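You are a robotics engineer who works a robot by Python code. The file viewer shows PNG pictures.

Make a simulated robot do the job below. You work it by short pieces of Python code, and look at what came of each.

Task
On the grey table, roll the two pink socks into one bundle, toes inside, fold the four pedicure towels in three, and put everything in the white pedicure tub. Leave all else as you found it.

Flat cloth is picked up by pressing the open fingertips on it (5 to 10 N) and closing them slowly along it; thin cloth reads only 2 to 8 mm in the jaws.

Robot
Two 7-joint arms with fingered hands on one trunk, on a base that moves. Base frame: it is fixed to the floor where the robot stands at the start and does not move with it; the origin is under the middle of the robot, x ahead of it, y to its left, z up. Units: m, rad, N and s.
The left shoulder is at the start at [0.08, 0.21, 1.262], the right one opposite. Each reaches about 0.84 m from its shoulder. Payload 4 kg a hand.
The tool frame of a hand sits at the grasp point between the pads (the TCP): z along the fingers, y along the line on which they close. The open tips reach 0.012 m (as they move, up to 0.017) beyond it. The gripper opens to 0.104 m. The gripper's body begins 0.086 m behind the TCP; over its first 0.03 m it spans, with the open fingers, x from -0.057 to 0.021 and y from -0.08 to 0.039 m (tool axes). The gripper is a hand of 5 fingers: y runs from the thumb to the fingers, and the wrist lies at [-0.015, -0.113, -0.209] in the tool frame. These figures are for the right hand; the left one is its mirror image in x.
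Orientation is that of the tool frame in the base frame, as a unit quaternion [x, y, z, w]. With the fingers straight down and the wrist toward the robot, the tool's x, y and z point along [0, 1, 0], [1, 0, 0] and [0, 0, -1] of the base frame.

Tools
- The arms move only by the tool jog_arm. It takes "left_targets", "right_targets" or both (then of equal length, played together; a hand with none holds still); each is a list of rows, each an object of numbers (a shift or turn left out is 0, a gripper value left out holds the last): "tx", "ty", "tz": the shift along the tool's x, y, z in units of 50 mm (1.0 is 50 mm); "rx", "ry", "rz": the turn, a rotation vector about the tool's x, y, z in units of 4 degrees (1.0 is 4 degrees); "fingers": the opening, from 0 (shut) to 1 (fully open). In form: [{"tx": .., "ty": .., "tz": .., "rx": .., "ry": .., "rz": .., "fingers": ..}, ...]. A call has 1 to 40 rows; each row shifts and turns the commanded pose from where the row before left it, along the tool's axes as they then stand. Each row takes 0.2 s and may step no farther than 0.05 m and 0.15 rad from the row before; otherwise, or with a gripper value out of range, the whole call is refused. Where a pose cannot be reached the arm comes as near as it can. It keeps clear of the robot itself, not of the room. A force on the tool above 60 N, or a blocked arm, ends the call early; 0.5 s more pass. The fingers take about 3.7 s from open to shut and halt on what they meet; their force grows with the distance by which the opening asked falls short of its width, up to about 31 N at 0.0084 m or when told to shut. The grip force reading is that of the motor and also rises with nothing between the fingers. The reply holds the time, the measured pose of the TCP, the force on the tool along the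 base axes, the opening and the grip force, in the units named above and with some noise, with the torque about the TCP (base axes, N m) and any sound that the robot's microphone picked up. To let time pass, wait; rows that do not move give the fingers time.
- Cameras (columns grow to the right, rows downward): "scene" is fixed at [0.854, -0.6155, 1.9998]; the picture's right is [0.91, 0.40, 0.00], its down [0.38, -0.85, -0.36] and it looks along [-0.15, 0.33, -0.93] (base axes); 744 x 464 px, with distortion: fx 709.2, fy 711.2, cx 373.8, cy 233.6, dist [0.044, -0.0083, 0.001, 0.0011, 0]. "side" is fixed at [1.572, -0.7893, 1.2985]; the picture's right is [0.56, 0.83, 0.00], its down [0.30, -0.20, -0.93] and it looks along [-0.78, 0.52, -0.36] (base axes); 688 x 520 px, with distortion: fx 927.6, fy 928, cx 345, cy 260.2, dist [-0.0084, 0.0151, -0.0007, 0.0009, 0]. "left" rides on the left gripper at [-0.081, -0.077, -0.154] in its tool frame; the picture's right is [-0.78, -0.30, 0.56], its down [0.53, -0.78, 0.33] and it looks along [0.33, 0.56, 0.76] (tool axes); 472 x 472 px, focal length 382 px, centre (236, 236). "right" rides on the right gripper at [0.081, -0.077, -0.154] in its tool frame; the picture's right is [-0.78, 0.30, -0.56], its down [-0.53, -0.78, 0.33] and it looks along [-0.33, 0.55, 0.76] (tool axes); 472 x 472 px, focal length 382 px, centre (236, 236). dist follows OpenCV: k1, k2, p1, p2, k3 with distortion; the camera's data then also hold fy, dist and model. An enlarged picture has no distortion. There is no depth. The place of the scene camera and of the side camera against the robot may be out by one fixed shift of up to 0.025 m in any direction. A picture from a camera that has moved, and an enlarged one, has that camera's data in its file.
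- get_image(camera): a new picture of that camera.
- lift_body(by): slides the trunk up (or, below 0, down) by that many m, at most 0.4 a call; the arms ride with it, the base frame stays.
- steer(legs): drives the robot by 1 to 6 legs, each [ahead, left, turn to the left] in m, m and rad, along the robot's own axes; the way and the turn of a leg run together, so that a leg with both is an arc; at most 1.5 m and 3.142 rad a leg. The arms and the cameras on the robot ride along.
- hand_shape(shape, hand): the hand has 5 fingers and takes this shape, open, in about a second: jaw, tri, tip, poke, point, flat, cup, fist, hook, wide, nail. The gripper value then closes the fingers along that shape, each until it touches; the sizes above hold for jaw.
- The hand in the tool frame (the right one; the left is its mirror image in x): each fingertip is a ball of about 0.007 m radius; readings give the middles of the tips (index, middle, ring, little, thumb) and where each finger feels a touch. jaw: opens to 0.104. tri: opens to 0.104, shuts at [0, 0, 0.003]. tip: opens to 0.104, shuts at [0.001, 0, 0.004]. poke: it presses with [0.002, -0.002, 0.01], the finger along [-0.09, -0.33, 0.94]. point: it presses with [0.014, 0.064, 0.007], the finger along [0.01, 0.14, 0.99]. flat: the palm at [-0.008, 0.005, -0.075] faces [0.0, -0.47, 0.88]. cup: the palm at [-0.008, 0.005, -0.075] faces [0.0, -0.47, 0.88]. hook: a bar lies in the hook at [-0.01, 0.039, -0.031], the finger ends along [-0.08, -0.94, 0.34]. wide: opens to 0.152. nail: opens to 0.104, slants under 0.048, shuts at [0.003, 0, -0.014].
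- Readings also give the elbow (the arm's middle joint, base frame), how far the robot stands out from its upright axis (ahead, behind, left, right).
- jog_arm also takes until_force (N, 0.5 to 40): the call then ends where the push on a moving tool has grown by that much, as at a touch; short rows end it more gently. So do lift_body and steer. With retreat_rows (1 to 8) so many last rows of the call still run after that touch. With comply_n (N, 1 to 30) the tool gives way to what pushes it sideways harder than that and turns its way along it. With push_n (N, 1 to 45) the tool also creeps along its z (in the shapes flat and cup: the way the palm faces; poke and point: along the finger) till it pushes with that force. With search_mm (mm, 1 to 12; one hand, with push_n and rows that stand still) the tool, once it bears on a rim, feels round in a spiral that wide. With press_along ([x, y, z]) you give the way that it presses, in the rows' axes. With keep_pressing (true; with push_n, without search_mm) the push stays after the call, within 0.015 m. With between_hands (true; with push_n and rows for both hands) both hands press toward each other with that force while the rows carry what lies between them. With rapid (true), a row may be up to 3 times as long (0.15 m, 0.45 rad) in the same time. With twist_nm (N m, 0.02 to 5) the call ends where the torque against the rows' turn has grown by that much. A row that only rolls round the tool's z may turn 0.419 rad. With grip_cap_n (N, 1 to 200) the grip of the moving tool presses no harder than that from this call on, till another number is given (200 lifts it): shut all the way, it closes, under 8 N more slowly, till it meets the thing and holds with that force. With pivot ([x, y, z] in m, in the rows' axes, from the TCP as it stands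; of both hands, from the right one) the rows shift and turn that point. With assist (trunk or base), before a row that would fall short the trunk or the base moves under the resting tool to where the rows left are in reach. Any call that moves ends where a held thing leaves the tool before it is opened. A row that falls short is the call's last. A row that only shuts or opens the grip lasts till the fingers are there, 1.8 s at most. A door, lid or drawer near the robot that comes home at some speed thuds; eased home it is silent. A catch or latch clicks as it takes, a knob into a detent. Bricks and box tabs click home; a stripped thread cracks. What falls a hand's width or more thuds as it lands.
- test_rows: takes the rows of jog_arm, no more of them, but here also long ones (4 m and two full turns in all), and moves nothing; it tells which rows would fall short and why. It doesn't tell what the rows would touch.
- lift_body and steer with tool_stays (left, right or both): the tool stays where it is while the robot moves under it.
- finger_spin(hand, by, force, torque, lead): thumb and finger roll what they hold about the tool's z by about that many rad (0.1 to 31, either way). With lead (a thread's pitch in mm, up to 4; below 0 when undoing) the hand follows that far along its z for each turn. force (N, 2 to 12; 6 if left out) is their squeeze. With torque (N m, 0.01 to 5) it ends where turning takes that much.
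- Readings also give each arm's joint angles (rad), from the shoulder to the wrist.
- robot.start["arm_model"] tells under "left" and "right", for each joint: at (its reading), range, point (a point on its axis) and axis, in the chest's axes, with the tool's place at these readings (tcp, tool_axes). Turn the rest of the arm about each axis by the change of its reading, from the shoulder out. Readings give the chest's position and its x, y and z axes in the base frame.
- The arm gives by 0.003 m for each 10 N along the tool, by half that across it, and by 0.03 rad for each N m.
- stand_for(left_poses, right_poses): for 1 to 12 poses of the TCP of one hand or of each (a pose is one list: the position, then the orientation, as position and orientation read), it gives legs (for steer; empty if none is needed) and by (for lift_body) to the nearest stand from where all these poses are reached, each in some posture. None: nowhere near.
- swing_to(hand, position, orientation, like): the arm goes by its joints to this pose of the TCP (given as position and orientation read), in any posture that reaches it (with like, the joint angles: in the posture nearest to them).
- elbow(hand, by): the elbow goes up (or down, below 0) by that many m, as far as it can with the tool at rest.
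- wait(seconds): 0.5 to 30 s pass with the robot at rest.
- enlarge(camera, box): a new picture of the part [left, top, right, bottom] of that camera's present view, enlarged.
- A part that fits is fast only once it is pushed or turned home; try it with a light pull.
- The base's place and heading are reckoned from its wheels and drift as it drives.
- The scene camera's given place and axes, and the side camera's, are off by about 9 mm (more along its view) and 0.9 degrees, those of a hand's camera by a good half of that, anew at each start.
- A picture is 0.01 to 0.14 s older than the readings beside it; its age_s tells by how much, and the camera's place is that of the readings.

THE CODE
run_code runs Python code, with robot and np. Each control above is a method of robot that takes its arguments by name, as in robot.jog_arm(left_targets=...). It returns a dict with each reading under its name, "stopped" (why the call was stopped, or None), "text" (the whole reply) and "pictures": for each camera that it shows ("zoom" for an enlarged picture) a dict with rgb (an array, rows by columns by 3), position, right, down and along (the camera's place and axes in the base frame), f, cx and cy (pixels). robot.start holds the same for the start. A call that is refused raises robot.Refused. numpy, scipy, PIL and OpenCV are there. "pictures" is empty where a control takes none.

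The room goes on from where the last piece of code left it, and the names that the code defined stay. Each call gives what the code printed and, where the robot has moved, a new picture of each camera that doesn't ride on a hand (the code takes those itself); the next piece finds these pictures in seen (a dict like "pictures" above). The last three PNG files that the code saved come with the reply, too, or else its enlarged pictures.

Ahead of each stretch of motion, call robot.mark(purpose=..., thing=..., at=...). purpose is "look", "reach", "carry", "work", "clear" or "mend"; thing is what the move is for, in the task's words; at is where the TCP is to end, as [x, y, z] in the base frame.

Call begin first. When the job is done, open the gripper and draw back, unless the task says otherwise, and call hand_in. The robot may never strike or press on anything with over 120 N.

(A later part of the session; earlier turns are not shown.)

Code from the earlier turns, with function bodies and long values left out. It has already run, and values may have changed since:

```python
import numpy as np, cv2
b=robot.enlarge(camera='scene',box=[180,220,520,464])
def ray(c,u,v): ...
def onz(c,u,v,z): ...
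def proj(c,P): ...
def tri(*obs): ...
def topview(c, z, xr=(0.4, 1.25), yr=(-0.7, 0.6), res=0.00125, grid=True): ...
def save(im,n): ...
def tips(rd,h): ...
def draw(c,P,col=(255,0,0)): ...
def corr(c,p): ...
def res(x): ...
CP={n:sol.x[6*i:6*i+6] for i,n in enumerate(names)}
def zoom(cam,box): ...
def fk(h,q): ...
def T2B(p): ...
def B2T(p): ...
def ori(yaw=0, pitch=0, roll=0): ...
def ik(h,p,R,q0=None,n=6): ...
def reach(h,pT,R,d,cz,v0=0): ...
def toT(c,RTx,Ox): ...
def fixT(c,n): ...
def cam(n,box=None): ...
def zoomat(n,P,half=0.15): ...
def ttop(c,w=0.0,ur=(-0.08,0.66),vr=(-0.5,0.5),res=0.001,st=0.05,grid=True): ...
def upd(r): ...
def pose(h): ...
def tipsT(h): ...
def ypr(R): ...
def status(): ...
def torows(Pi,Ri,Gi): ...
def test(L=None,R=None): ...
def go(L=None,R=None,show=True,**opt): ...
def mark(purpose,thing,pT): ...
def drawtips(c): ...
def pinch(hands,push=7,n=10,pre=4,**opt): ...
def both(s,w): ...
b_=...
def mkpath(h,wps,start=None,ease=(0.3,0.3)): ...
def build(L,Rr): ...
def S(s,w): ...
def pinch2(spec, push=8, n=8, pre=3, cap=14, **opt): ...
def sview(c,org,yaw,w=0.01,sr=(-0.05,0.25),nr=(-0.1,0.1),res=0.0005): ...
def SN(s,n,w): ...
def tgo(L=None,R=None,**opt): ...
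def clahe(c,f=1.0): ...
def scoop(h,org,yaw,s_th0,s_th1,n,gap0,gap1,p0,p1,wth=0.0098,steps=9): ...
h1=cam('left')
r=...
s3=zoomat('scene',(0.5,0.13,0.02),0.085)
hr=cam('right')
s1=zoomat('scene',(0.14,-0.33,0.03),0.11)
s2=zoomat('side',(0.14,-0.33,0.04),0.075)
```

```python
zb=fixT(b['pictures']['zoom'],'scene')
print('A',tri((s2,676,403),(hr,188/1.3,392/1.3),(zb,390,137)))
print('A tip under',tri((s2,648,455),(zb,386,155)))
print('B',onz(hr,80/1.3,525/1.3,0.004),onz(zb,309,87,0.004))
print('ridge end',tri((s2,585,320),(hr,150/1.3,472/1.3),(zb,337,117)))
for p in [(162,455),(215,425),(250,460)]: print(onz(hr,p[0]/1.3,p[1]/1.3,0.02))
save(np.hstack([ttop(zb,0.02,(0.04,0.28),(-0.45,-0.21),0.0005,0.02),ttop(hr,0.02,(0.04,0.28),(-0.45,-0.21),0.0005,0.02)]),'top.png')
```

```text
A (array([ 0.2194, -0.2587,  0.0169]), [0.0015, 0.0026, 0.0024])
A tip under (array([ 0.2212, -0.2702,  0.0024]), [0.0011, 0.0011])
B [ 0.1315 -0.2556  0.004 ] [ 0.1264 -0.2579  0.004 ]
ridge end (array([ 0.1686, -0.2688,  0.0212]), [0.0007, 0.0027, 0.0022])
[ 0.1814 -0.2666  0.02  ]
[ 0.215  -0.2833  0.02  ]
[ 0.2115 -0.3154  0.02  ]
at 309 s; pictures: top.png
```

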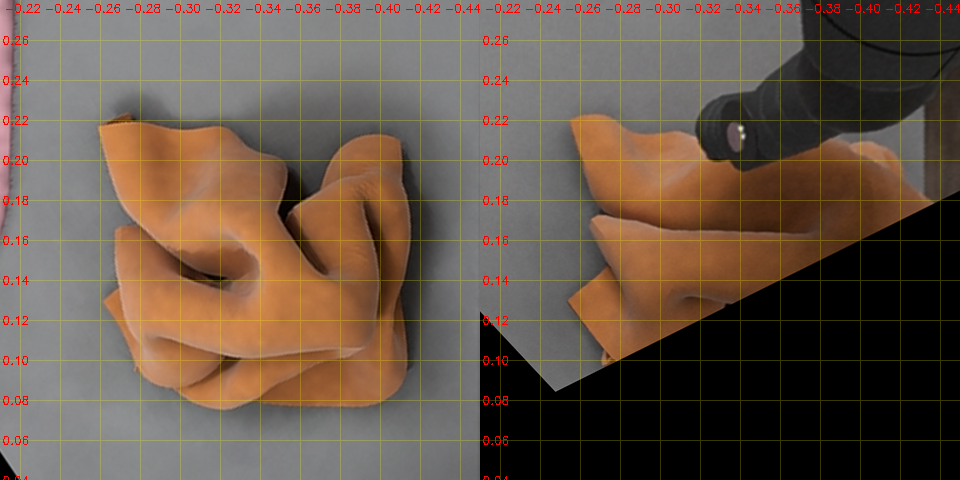

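```python
status()
c1=cam('scene'); save(c1['rgb'],'s.png')
c2=cam('side'); save(c2['rgb'],'d.png')
c3=cam('right'); save(c3['rgb'],'r.png')
```

```text
t 309.0 stopped None
left p [0.2698 0.1905 0.1997] ypr [-10.3  -0.3  -0.2] F [ 0.3 -0.   0.8] w 0.0524 gf 0.0 tipw [0.1959 0.1953 0.1992 0.2115 0.1968] q [-0.57  0.58  0.8   2.03 -0.14 -1.83 -0.53]
right p [ 0.1905 -0.2692  0.1599] ypr [10.  -0.1 -0.1] F [-0.7 -0.8  1. ] w 0.0459 gf 0.1 tipw [0.1557 0.1556 0.1597 0.172  0.1563] q [ 0.99  0.17 -0.64  2.22  0.4  -1.74 -0.31]
at 309 s; pictures: s.png, d.png, r.png
```

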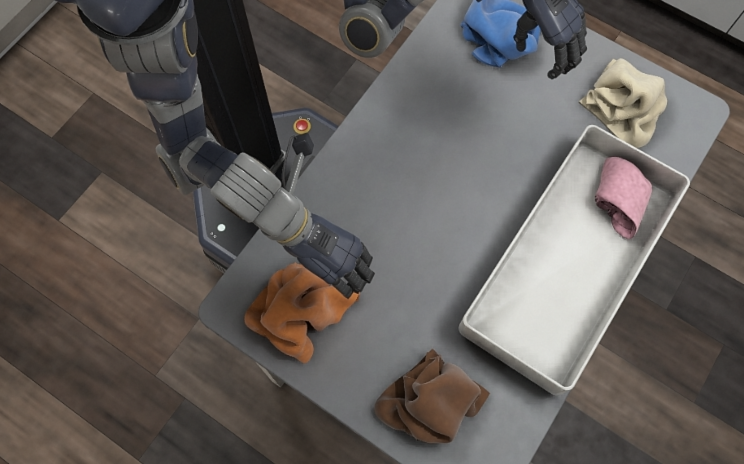

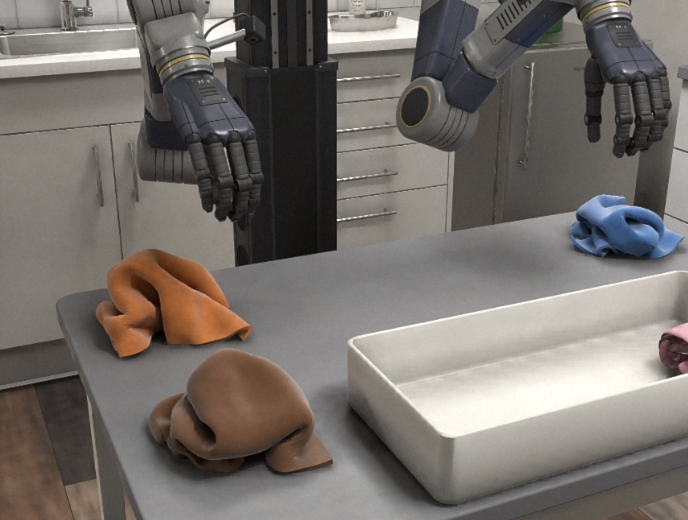

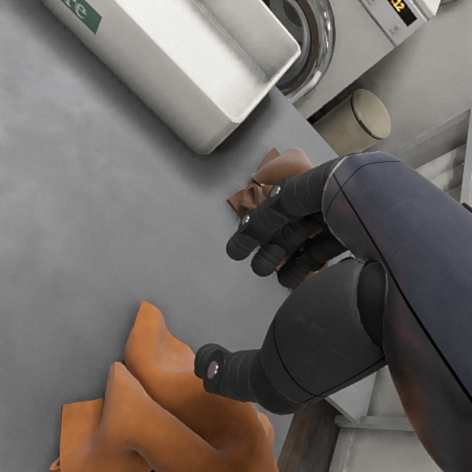

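```python
z1=zoomat('side',[0.16,-0.32,0.03],0.11); save(z1['rgb'],'a.png')
z2=cam('right',[30,270,232,472]); save(z2['rgb'],'b.png')
save(ttop(b_ if False else fixT(b['pictures']['zoom'],'scene'),0.02,(0.03,0.28),(-0.46,-0.21),0.0004,0.02),'c.png')
```

```text
at 309 s; pictures: a.png, b.png, c.png
```

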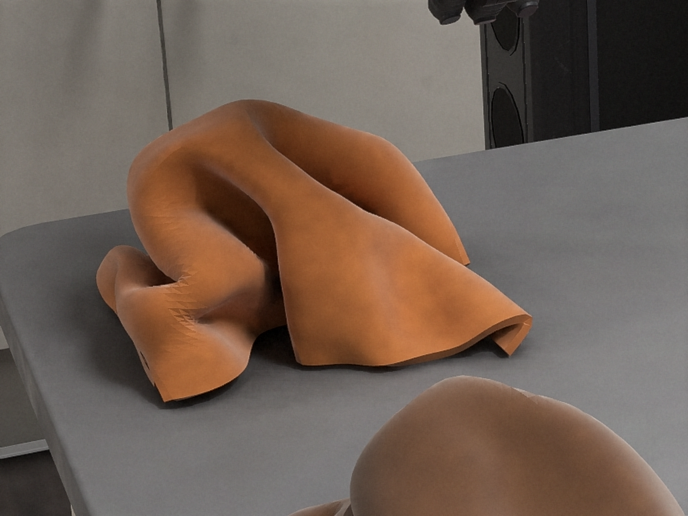

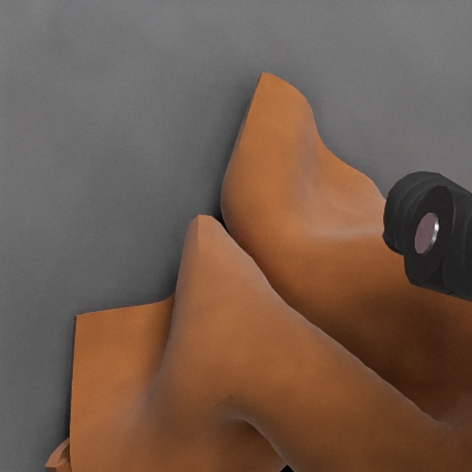

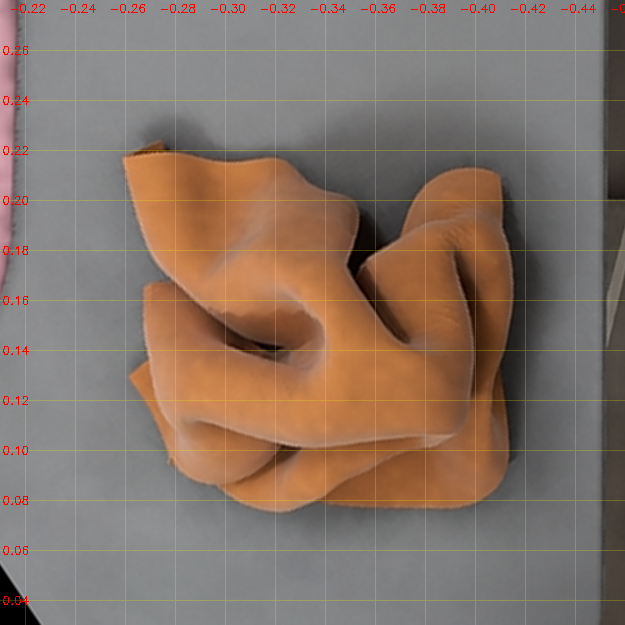

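```python
P=np.array([0.214,-0.258,0.0165]); R=ori(48,-2,0)
mark('reach','orange pedicure towel',P)
r=tgo(None,[(P+[0.006,0.006,0.06],R,0.5,6),(P,R,0.5,5)])
z1=zoomat('side',[0.19,-0.29,0.03],0.09); save(z1['rgb'],'a.png')
z2=cam('right'); save(z2['rgb'],'b.png')
```

```text
["right joints allow a turn about the tool's z of: [2.269, -2.793]"]
t 311.6 stopped None
left p [0.2693 0.1907 0.1994] ypr [-10.2  -0.2  -0.1] F [ 0.1 -0.2  1.4] w 0.0517 gf 0.0 tipw [0.1949 0.1956 0.1989 0.2112 0.1964] q [-0.57  0.58  0.8   2.03 -0.14 -1.83 -0.52]
right p [ 0.2131 -0.2579  0.0176] ypr [48.  -1.8  0.2] F [-1.5 -0.7  5.1] w 0.0507 gf 0.1 tipw [0.0139 0.0144 0.0192 0.0309 0.0134] q [ 1.03  0.12 -0.61  1.68  0.71 -1.54 -1.19]
at 312 s; pictures: scene, side, a.png, b.png
```

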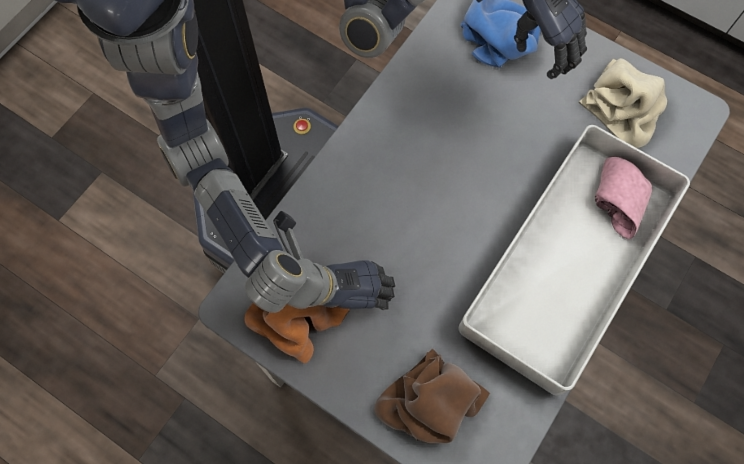

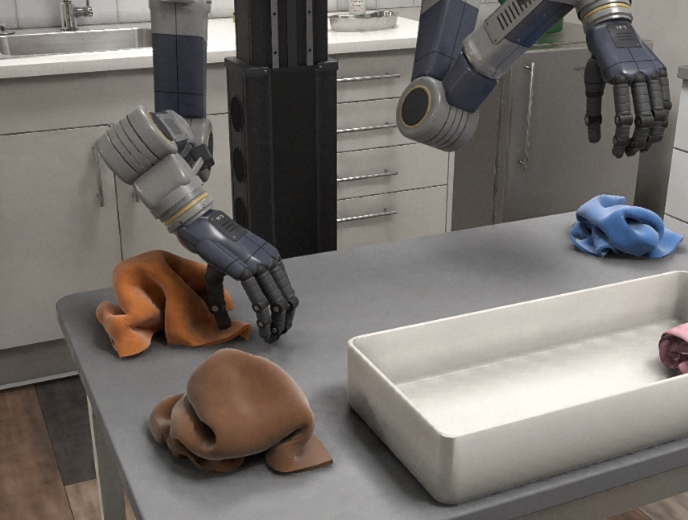

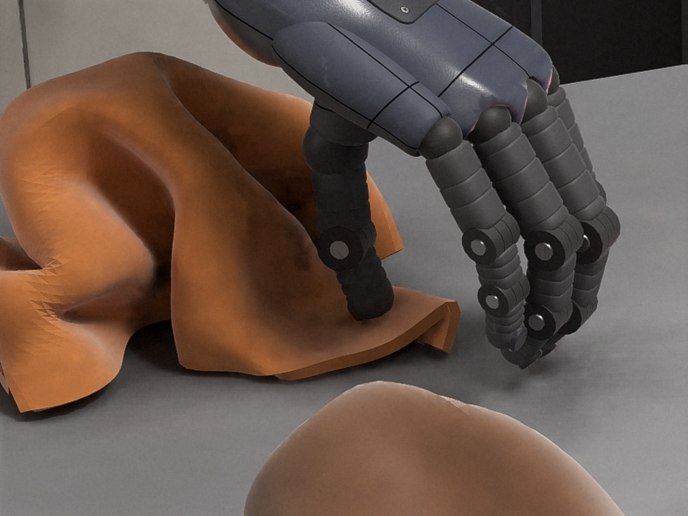

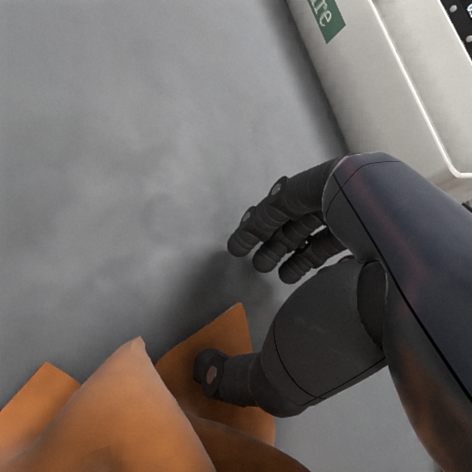

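```python
d=np.array([np.cos(np.radians(48)),np.sin(np.radians(48)),0])
r=pinch2({'right':(-0.010*d,ori(48,0,0))},push=7,n=9,pre=1,cap=14)
z1=zoomat('side',[0.19,-0.29,0.03],0.07); save(z1['rgb'],'a.png')
z2=cam('right',[130,230,330,430]); save(z2['rgb'],'b.png')
```

```text
['left_mean force: [-0.09, 0.08, 1.54]', 'right_mean force: [-0.12, -0.7, 6.17]']
t 314.5 stopped None
left p [0.2696 0.1909 0.1991] ypr [-10.2  -0.2  -0.1] F [-0.3  0.5  1.4] w 0.0517 gf 0.1 tipw [0.1946 0.1953 0.1986 0.2109 0.1961] q [-0.57  0.58  0.8   2.03 -0.14 -1.83 -0.52]
right p [ 0.2081 -0.265   0.017 ] ypr [47.6 -0.2 -0.2] F [-0.1 -1.3  6.3] w 0.0 gf 14.2 tipw [0.0118 0.0122 0.0162 0.0288 0.0139] q [ 1.04  0.12 -0.6   1.69  0.68 -1.56 -1.2 ]
at 315 s; pictures: scene, side, a.png, b.png
```

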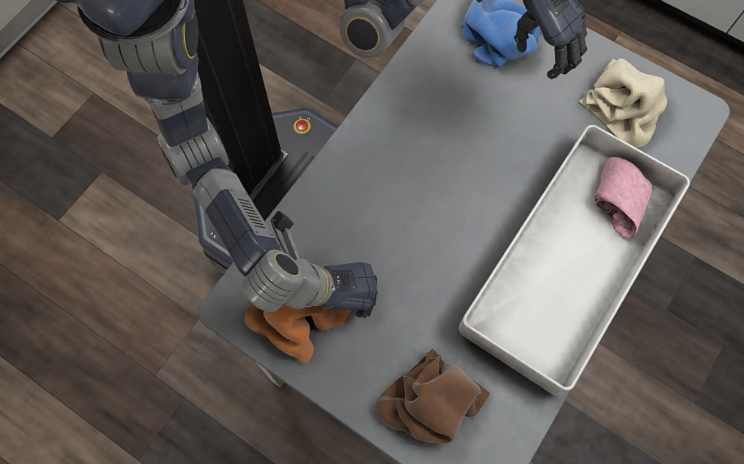

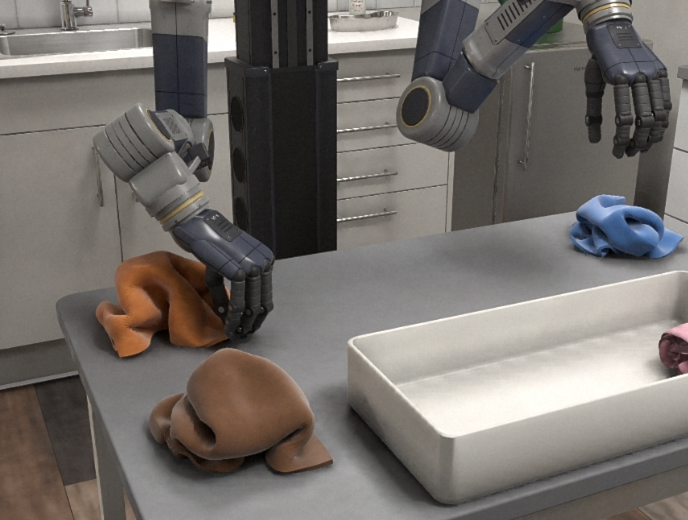

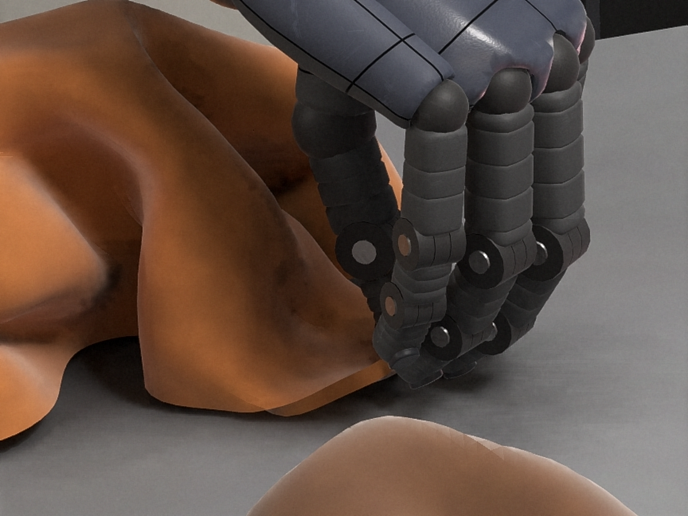

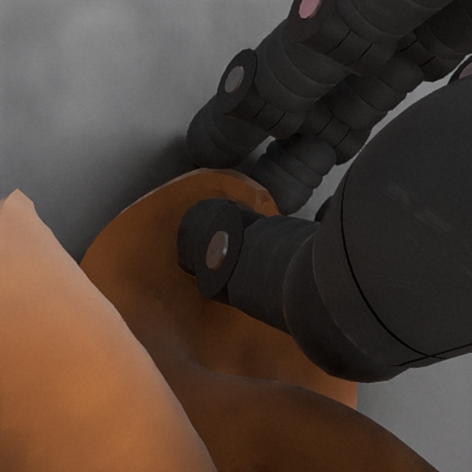

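```python
z2=cam('right',[180,270,280,370]); save(clahe(z2,1) if False else (np.clip((z2['rgb']/255.)**0.6,0,1)*255).astype(np.uint8),'b.png')
z3=zoomat('scene',[0.2,-0.27,0.02],0.06); save((np.clip((z3['rgb']/255.)**0.6,0,1)*255).astype(np.uint8),'a.png')
print(r['text'])
```

```text
time_s: 314.5
left_position: [0.8366, 0.1041, 1.017]
left_orientation: [0.817, 0.576, 0.0, 0.002]
left_ft_force: [-0.2, 0.5, 1.4]
left_mean force: [-0.09, 0.08, 1.54]
left_ft_torque: [0.09, -0.02, 0.03]
left_grip_width: 0.0517
left_finger_force: 0.1
left_shape: jaw
left_fingertips: [[-0.005, 0.0323, 0.0046], [0.0111, 0.033, 0.0038], [0.0267, 0.0338, 0.0005], [0.0416, 0.0361, -0.0118], [-0.0008, -0.0341, 0.0029]]
left_joint angles: [-0.569, 0.576, 0.803, 2.03, -0.138, -1.833, -0.525]
left_elbow: [0.555, 0.066, 1.002]
right_position: [0.7014, -0.3356, 0.8349]
right_orientation: [0.437, 0.9, 0.001, 0.002]
right_ft_force: [-0.3, -1.3, 6.3]
right_mean force: [-0.12, -0.7, 6.17]
right_ft_torque: [0.1, 0.01, 0.03]
right_grip_width: 0.0
right_finger_force: 14.2
right_shape: jaw
right_fingertips: [[0.0066, 0.0035, 0.0052], [-0.0112, 0.002, 0.0048], [-0.0269, 0.0004, 0.0008], [-0.043, 0.0007, -0.0117], [-0.0006, -0.0141, 0.003]]
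right_joint angles: [1.042, 0.115, -0.604, 1.691, 0.681, -1.557, -1.197]
right_elbow: [0.379, -0.257, 0.961]
right joints allow a turn about the tool's z of: [2.269, -2.793]
trunk travel left (down, up): [-0.636, 0.204]
robot x, y, heading: [0.3406, -0.0178, -0.161]
stands out: [0.54, 0.27, 0.3, 0.41]
chest position: [0.3409, -0.016, 1.2606]
chest axes: [[0.9861, -0.1659, -0.0018], [0.1659, 0.9861, -0.0001], [0.0018, -0.0002, 1.0]]
at 315 s; pictures: b.png, a.png
```

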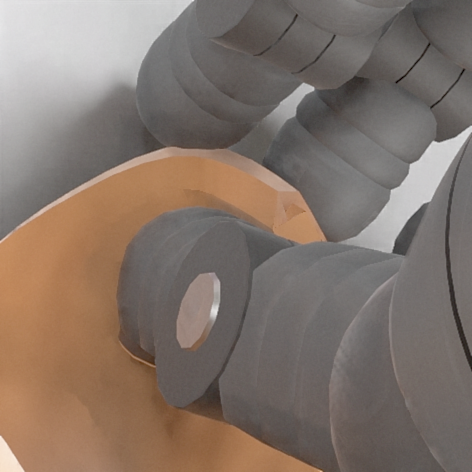

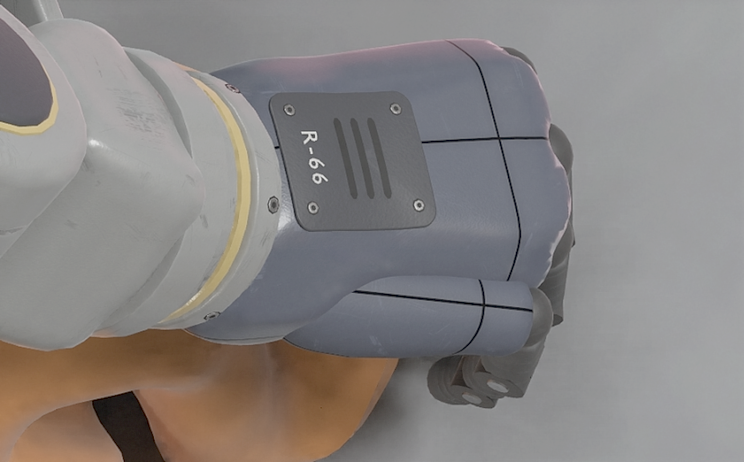

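```python
mark('carry','orange pedicure towel',[0.27,-0.13,0.40])
r=tgo(None,[([0.208,-0.265,0.04],ori(47,-3,0),0,3),([0.21,-0.25,0.13],ori(42,-14,0),0,5)])
z2=cam('right'); save(z2['rgb'],'b.png')
```

```text
["right joints allow a turn about the tool's z of: [2.094, -3.142]"]
t 316.6 stopped None
left p [0.2695 0.1903 0.1992] ypr [-10.2  -0.2  -0.1] F [0.2 0.1 1.5] w 0.0517 gf 0.0 tipw [0.1947 0.1954 0.1987 0.211  0.1962] q [-0.57  0.58  0.8   2.03 -0.14 -1.83 -0.52]
right p [ 0.2085 -0.2496  0.1273] ypr [ 42.1 -14.2   0.3] F [-2.2 -0.8  0.3] w 0.0 gf 14.0 tipw [0.1247 0.1232 0.1264 0.1386 0.1229] q [ 1.07  0.12 -0.5   1.96  0.92 -1.67 -1.  ]
at 317 s; pictures: scene, side, b.png
```

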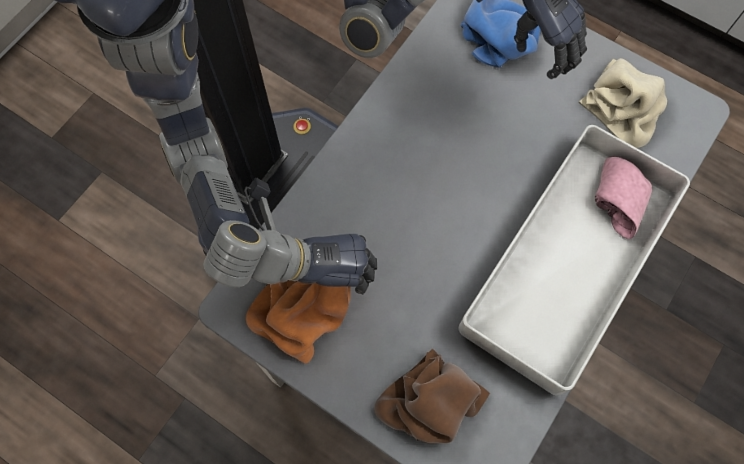

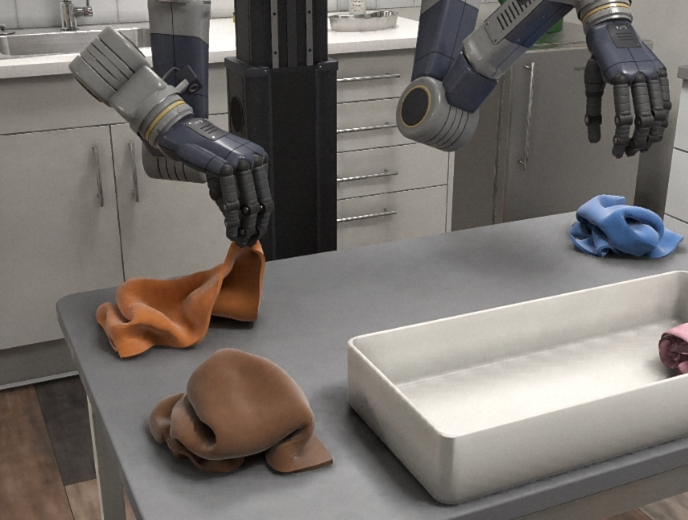

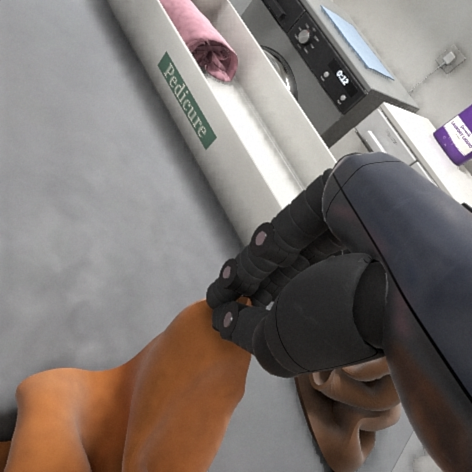

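```python
r=tgo(None,[([0.23,-0.19,0.28],ori(35,-32,0),0,6),([0.25,-0.10,0.41],ori(25,-50,0),0,7)])
z2=cam('left'); save(z2['rgb'],'b.png')
```

```text
["right joints allow a turn about the tool's z of: [2.967, -3.665]"]
t 319.8 stopped None
left p [0.2696 0.1907 0.1991] ypr [-10.2  -0.2  -0.1] F [0.1 0.1 1.6] w 0.0517 gf 0.2 tipw [0.1946 0.1953 0.1986 0.2109 0.1961] q [-0.57  0.57  0.8   2.03 -0.14 -1.83 -0.52]
right p [ 0.2506 -0.0983  0.4094] ypr [ 25.4 -49.7  -0.3] F [-3.6 -1.7 -1.1] w 0.0 gf 13.8 tipw [0.4068 0.4088 0.4093 0.4176 0.4018] q [ 0.54  0.53 -0.63  2.44  0.44 -1.27  0.17]
at 320 s; pictures: scene, side, b.png
```

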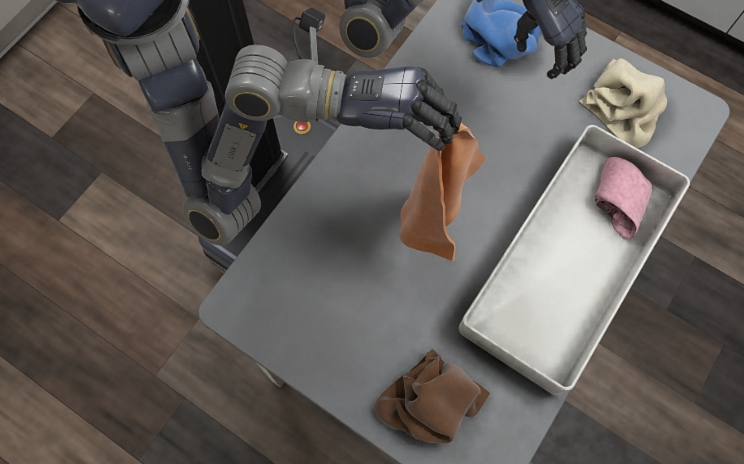

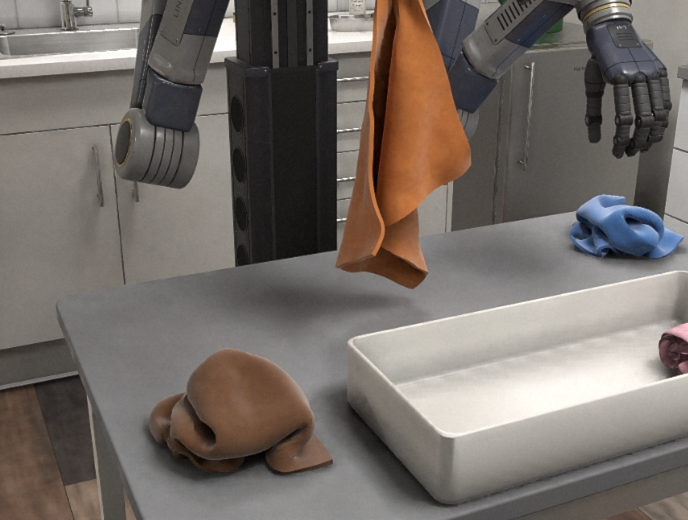

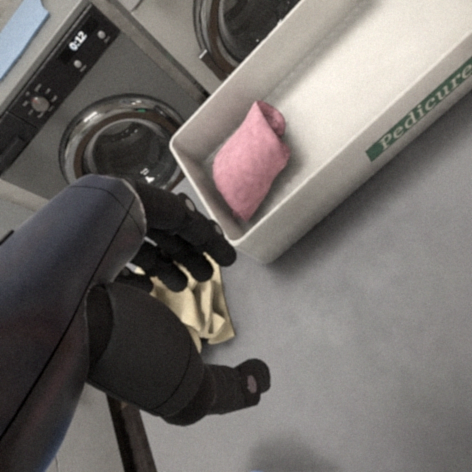

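```python
z1=cam('side',[220,0,616,300]); save(z1['rgb'],'a.png')
z3=cam('scene',[320,110,570,270]); save(z3['rgb'],'b.png')
```

```text
at 324 s; pictures: a.png, b.png
```

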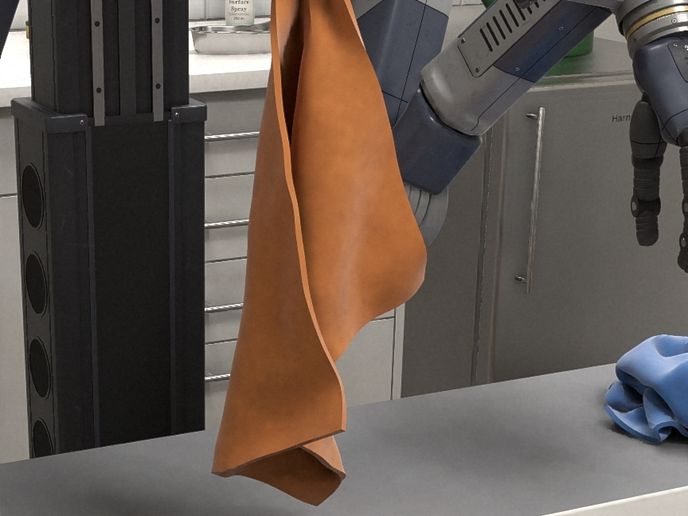

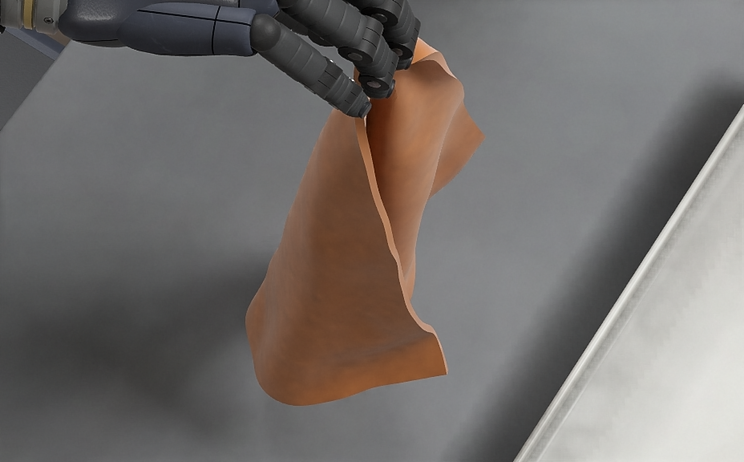

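```python
A=pose('right')[0]
D,e=tri((z1,345,430),(z3,447,375)); print('D',D.round(3),e,np.linalg.norm(D-A))
for uv in[(425,262),(420,290),(405,303)]:
    E,e=tri((z1,*uv),(z3,487,133)); print('E',E.round(3),e,np.linalg.norm(E-A))
o,d=ray(z3,487,133)
for w in [0.12,0.15,0.18,0.2,0.22,0.25]:
    p=o+d*(w-o[2])/d[2]; print(p.round(3),proj(z1,p).round())
o,d=ray(z1,318,505)
for u in [0.2,0.23,0.26,0.29]:
    p=o+d*(u-o[0])/d[0]; print(p.round(3),proj(z3,p).round(),np.linalg.norm(p-A).round(3))
z2=cam('right'); save(z2['rgb'],'b.png')
z1b=cam('side',[370,100,530,220]); save(z1b['rgb'],'a.png')
```

```text
D [ 0.335 -0.111  0.127] [0.0027, 0.0027] 0.2951305503221235
E [ 0.286 -0.022  0.214] [0.0032, 0.0032] 0.2131317676000809
E [ 0.282 -0.017  0.195] [0.0079, 0.0079] 0.23129355775006824
E [ 0.279 -0.02   0.188] [0.0139, 0.0139] 0.23632481448911755
[0.275 0.03  0.12 ] [[480. 381.]]
[0.279 0.015 0.15 ] [[466. 344.]]
[ 0.283 -0.001  0.18 ] [[452. 305.]]
[ 0.286 -0.012  0.2  ] [[442. 279.]]
[ 0.288 -0.022  0.22 ] [[432. 251.]]
[ 0.292 -0.038  0.25 ] [[416. 209.]]
[ 0.2   -0.052  0.013] [[289. 248.]] 0.403
[ 0.23  -0.068  0.028] [[318. 284.]] 0.384
[ 0.26  -0.085  0.043] [[347. 321.]] 0.367
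[ 0.29  -0.101  0.058] [[378. 360.]] 0.354
at 328 s; pictures: b.png, a.png
```

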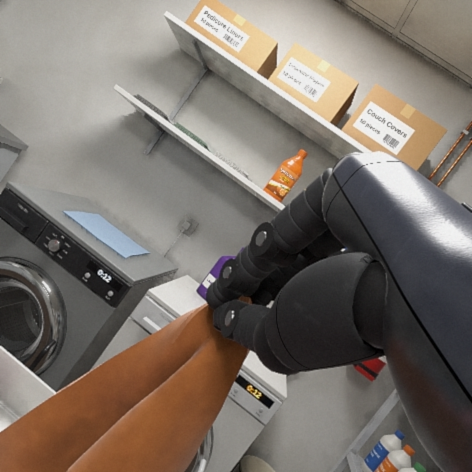

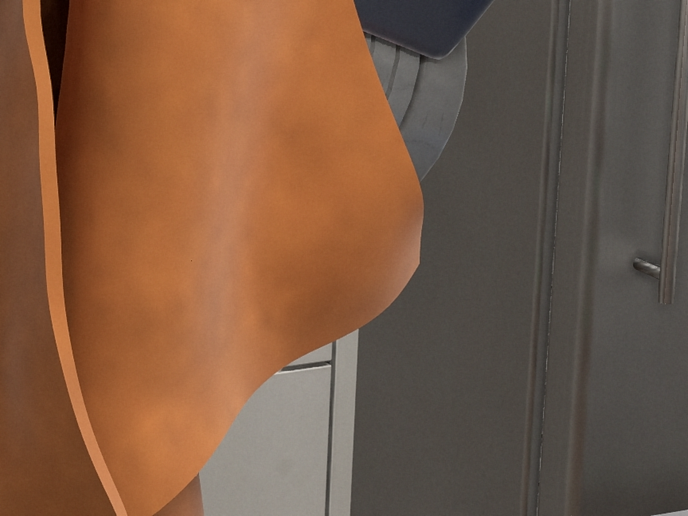

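```python
E=np.array([0.286,-0.022,0.214]); R=ori(30,0,-80)
z=R.apply([0,0,1]); print(z,R.apply([0,1,0]))
mark('reach','orange pedicure towel',E)
r=tgo([(E-0.085*z,R,0.55,12)],None)
zl=cam('left'); save(zl['rgb'],'b.png')
z1=cam('side',[330,0,650,242]); save(z1['rgb'],'a.png')
z3=cam('scene',[400,80,600,205]); save(z3['rgb'],'c.png')
```

```text
[ 0.4924 -0.8529 -0.1736] [0.866 0.5   0.   ]
["left joints allow a turn about the tool's z of: [3.491, -3.142]"]
t 330.6 stopped None
left p [0.2444 0.0505 0.2289] ypr [ 30.   0. -80.] F [ 3.6 -0.6 -2.8] w 0.0568 gf 0.0 tipw [0.2343 0.218  0.2029 0.1895 0.229 ] q [-1.64  0.97  2.31  2.14  0.82 -1.2  -0.23]
right p [ 0.2505 -0.099   0.4096] ypr [ 25.4 -49.7  -0.3] F [-2.5 -0.5 -2. ] w 0.0 gf 13.8 tipw [0.407  0.409  0.4095 0.4178 0.402 ] q [ 0.54  0.54 -0.63  2.44  0.44 -1.28  0.17]
at 331 s; pictures: scene, side, b.png, a.png, c.png
```

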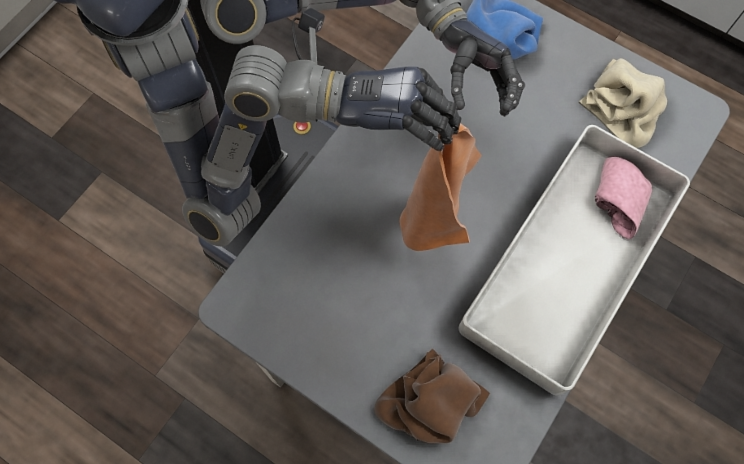

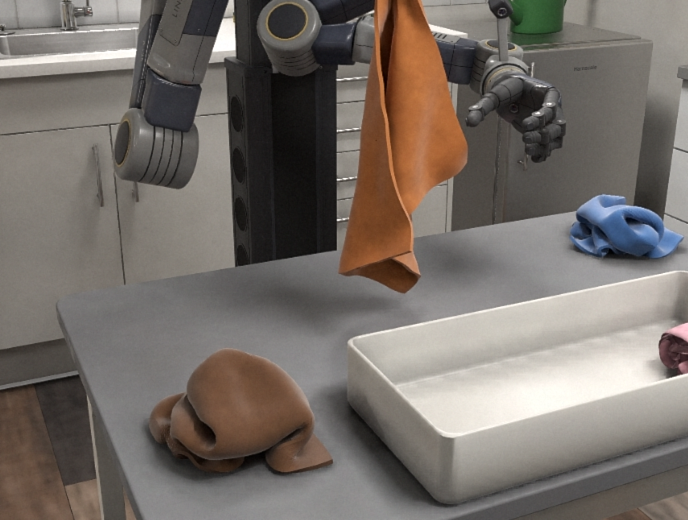

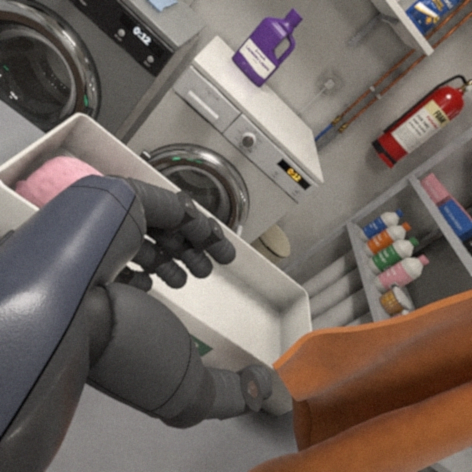

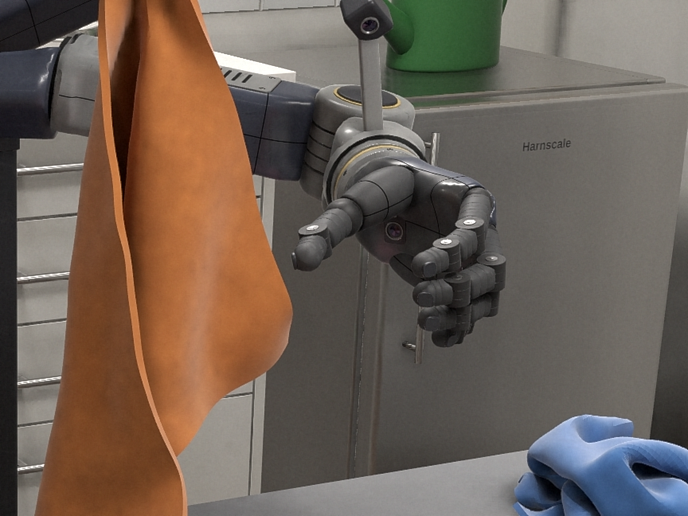

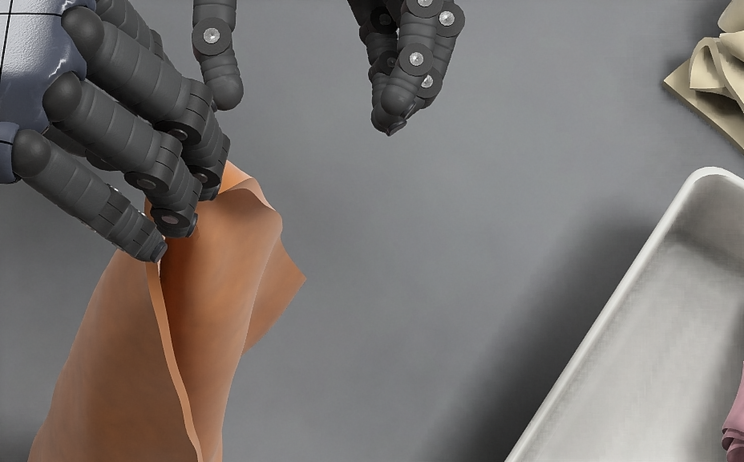

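```python
zl=cam('left',[220,270,420,470]); z1=cam('side',[380,80,540,201]); z3=cam('scene',[420,105,540,180])
save(zl['rgb'],'b.png');save(z1['rgb'],'a.png');save(z3['rgb'],'c.png')
```

```text
at 332 s; pictures: b.png, a.png, c.png
```

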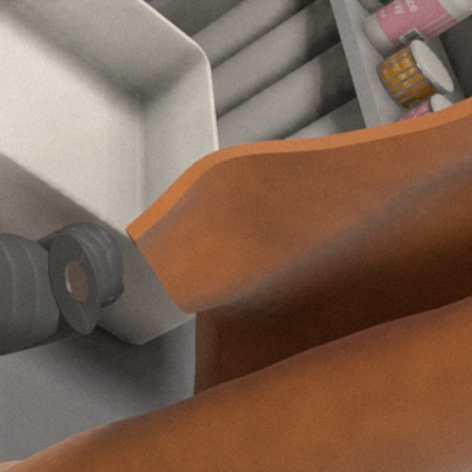

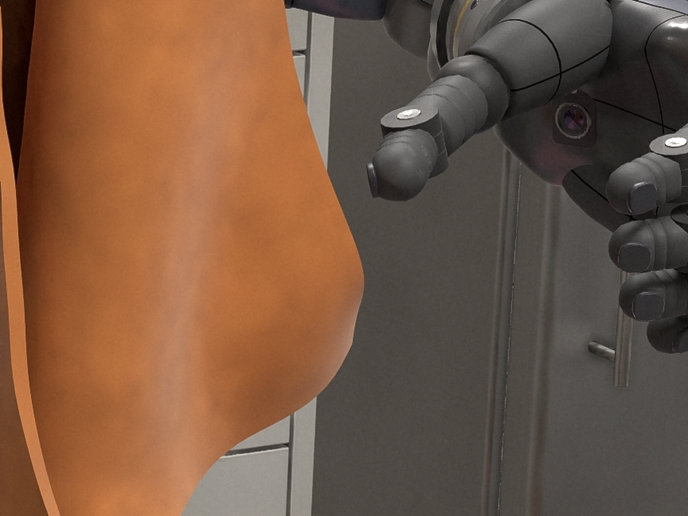

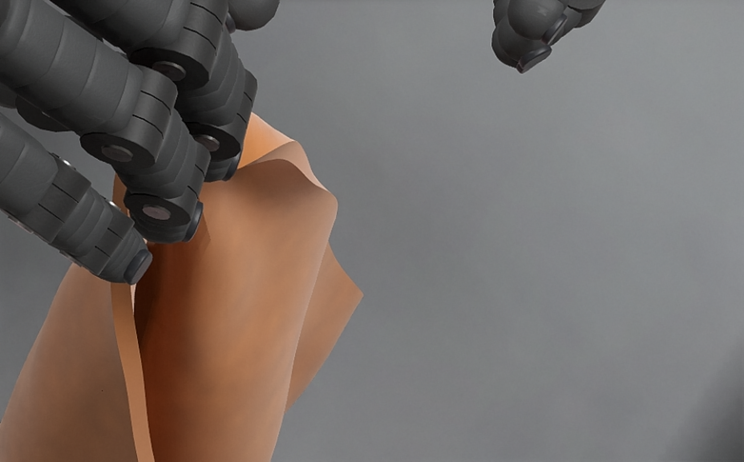

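```python
for nm,obs in [('corner l+side',[(zl,130,235),(z1,353,343)]),('corner l+scene',[(zl,130,235),(z3,362,293)]),('kink l+side',[(zl,215,155),(z1,363,278)]),('kink l+scene',[(zl,215,155),(z3,362,293)]),('low',[(zl,190,313),(z1,315,400)]),('edge',[(zl,400,128),(z1,310,115)])]:
    p,e=tri(*obs); print(nm,p.round(3),e,np.linalg.norm(p-A).round(3),proj(z3,p).round(),proj(z1,p).round())
print(tipsT('left').round(3), proj(z1,tipsT('left')).round(), proj(z3,tipsT('left')).round())
```

```text
corner l+side [ 0.26  -0.011  0.195] [0.0007, 0.0007] 0.231 [[312. 272.]] [[356. 344.]]
corner l+scene [ 0.269 -0.012  0.192] [0.0055, 0.0055] 0.235 [[340. 297.]] [[372. 364.]]
kink l+side [ 0.279 -0.021  0.218] [0.0011, 0.0011] 0.208 [[370. 295.]] [[367. 279.]]
kink l+scene [ 0.278 -0.02   0.218] [0.0014, 0.0014] 0.208 [[368. 292.]] [[367. 279.]]
low [ 0.261 -0.034  0.186] [0.0089, 0.0089] 0.233 [[263. 355.]] [[284. 388.]]
edge [ 0.273 -0.037  0.262] [0.0003, 0.0003] 0.161 [[342. 251.]] [[309. 115.]]
[[0.277 0.064 0.234]
 [0.276 0.066 0.218]
 [0.274 0.073 0.203]
 [0.268 0.086 0.189]
 [0.215 0.029 0.229]] [[636. 186.]
 [636. 245.]
 [648. 295.]
 [671. 331.]
 [401. 171.]] [[546.   9.]
 [535.  37.]
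 [531.  43.]
 [526.  20.]
 [259.   1.]]
at 332 s; pictures: none, as the robot has not moved
```

```python
G=np.array([0.274,-0.030,0.207]); R=ori(22,0,-80)
cl=cam('left'); im=cl['rgb'].copy()
for p,col in[(G,(0,255,0)),(G+R.apply([0,-0.028,0.003]),(255,0,0)),(G+R.apply([-0.006,0.028,0.004]),(0,0,255)),(G+R.apply([0.011,0.028,0.004]),(0,0,255))]:
    u,v=proj(cl,p)[0]; cv2.circle(im,(int(u),int(v)),5,col,1)
save(cv2.resize(im[236:,200:],None,fx=2.5,fy=2.5,interpolation=cv2.INTER_CUBIC),'b.png')
```

```text
at 332 s; pictures: b.png
```

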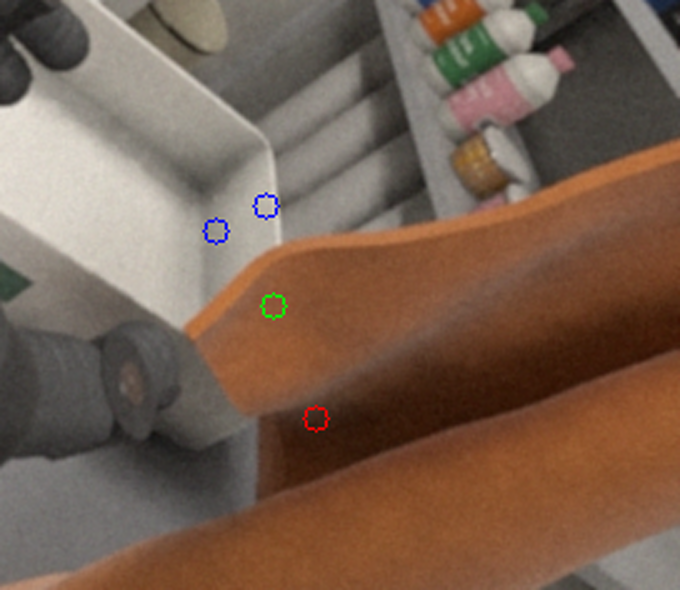

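```python
z=R.apply([0,0,1])
r=tgo([(G-0.04*z,R,0.42,3),(G,R,0.34,4),(G,R,0.0,6),(G,R,0.0,2)],None,grip_cap_n=14)
zl=cam('left',[150,200,400,450]); save(zl['rgb'],'b.png')
z1=cam('side',[350,60,540,204]); save(z1['rgb'],'a.png')
```

```text
['left_mean force: [3.6, -0.95, -1.72]', 'right_mean force: [-2.89, -0.31, -2.06]', "left joints allow a turn about the tool's z of: [3.316, -3.142]"]
t 337.2 stopped None
left p [ 0.2743 -0.0307  0.2067] ypr [ 22.3   0.1 -79.8] F [ 3.7 -0.5 -1.7] w 0.0061 gf 13.8 tipw [0.2122 0.1952 0.1789 0.1672 0.2082] q [-1.62  0.98  2.14  1.93  0.73 -1.08 -0.29]
right p [ 0.2506 -0.0994  0.4096] ypr [ 25.4 -49.7  -0.3] F [-2.7 -0.6 -2.1] w 0.0 gf 14.3 tipw [0.407  0.409  0.4095 0.4178 0.402 ] q [ 0.54  0.54 -0.63  2.44  0.44 -1.28  0.17]
at 337 s; pictures: scene, side, b.png, a.png
```

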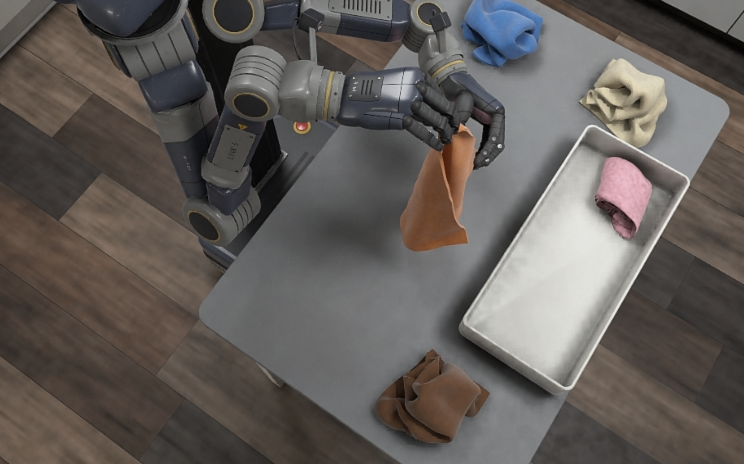

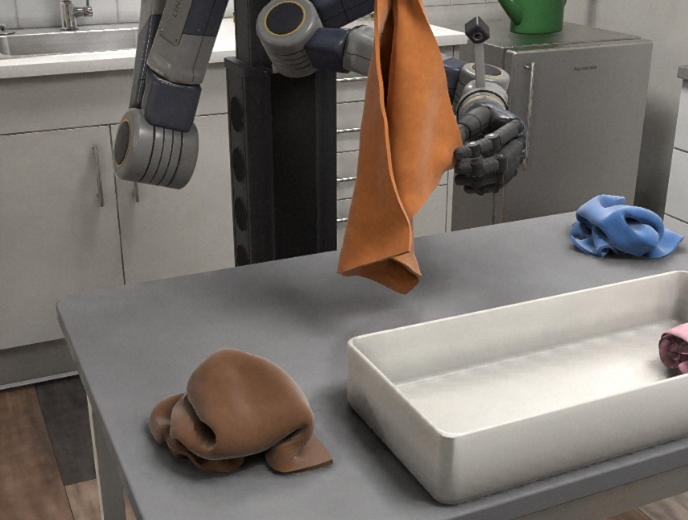

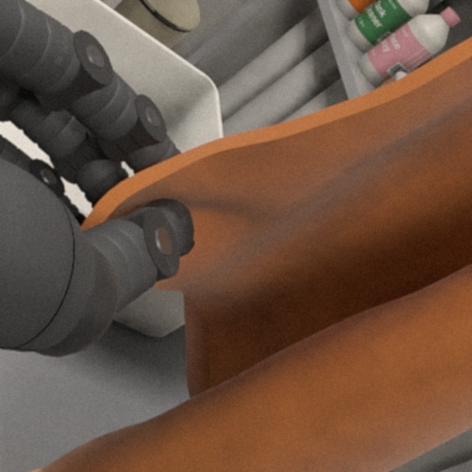

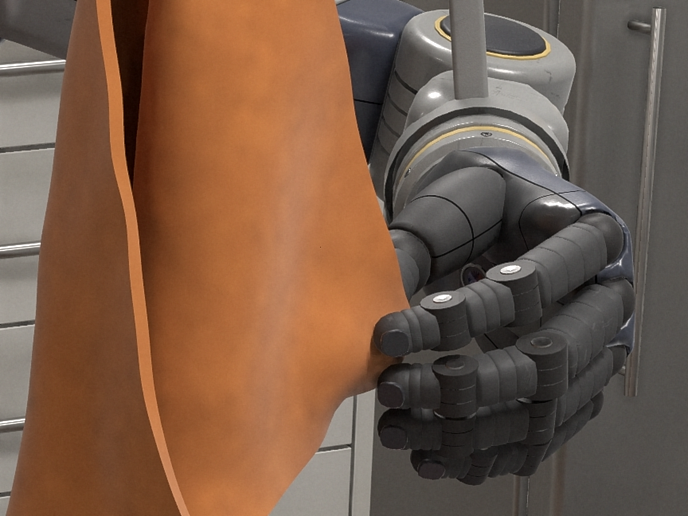

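```python
mark('work','orange pedicure towel',[0.32,0.10,0.35])
r=upd(robot.lift_body(by=0.1,tool_stays='both')); status()
r=tgo([([0.305,0.055,0.265],ori(10,-18,-55),0,6),([0.32,0.102,0.35],ori(0,-35,-28),0,6)],[([0.29,-0.102,0.385],ori(12,-43,13),0,6),([0.32,-0.102,0.35],ori(0,-35,28),0,6)])
```

```text
t 339.3 stopped None
left p [ 0.2745 -0.0299  0.2062] ypr [ 22.3   0.1 -79.8] F [ 3.7 -0.4 -0.7] w 0.0034 gf 14.1 tipw [0.2113 0.1949 0.178  0.1662 0.207 ] q [-1.6   0.83  2.27  1.61  1.   -1.04 -0.56]
right p [ 0.2507 -0.0989  0.4089] ypr [ 25.5 -49.8  -0.3] F [-3.3 -0.9 -1.8] w 0.0 gf 14.9 tipw [0.4063 0.4083 0.4087 0.4171 0.4013] q [ 0.7  -0.12 -0.71  2.37  0.56 -0.89 -0.49]
["left joints allow a turn about the tool's z of: [3.84, -1.571]", "right joints allow a turn about the tool's z of: [1.571, -4.014]"]
t 342.2 stopped None
left p [0.3204 0.1022 0.3508] ypr [ -0.2 -35.2 -28. ] F [ 1.6 -0.6 -1. ] w 0.0031 gf 14.0 tipw [0.3551 0.3488 0.3425 0.3462 0.3464] q [-1.18  0.51  1.5   2.08  0.5  -1.2  -0.53]
right p [ 0.3196 -0.1023  0.3503] ypr [ -0.  -34.9  27.8] F [-2.9 -2.5 -0.6] w 0.0 gf 13.7 tipw [0.3503 0.3438 0.3396 0.3427 0.3437] q [ 0.64  0.14 -0.72  2.08  0.45 -0.88  0.12]
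at 342 s; pictures: scene, side
```

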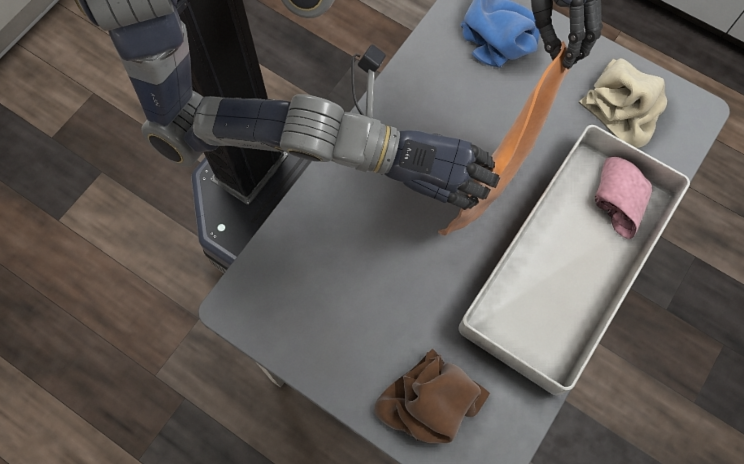

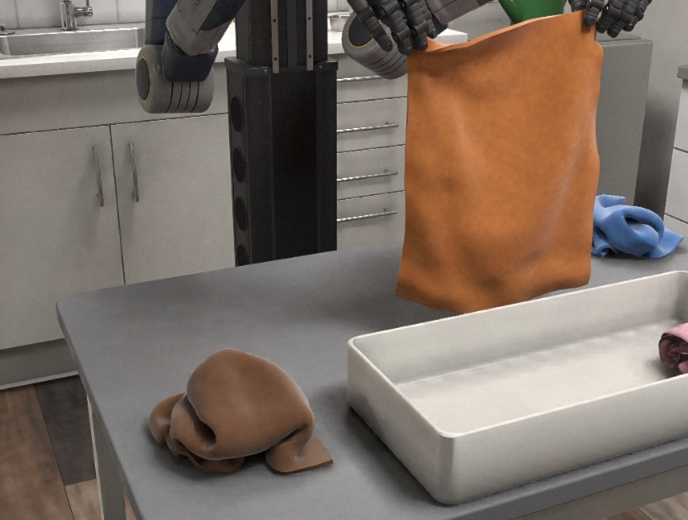

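```python
z1=cam('side',[290,0,688,330]); z3=cam('scene',[340,20,700,250]); 
save(z1['rgb'],'a.png');save(z3['rgb'],'c.png')
zl=cam('left'); zr=cam('right'); save(np.hstack([zl['rgb'],zr['rgb']]),'b.png')
```

```text
at 345 s; pictures: a.png, c.png, b.png
```

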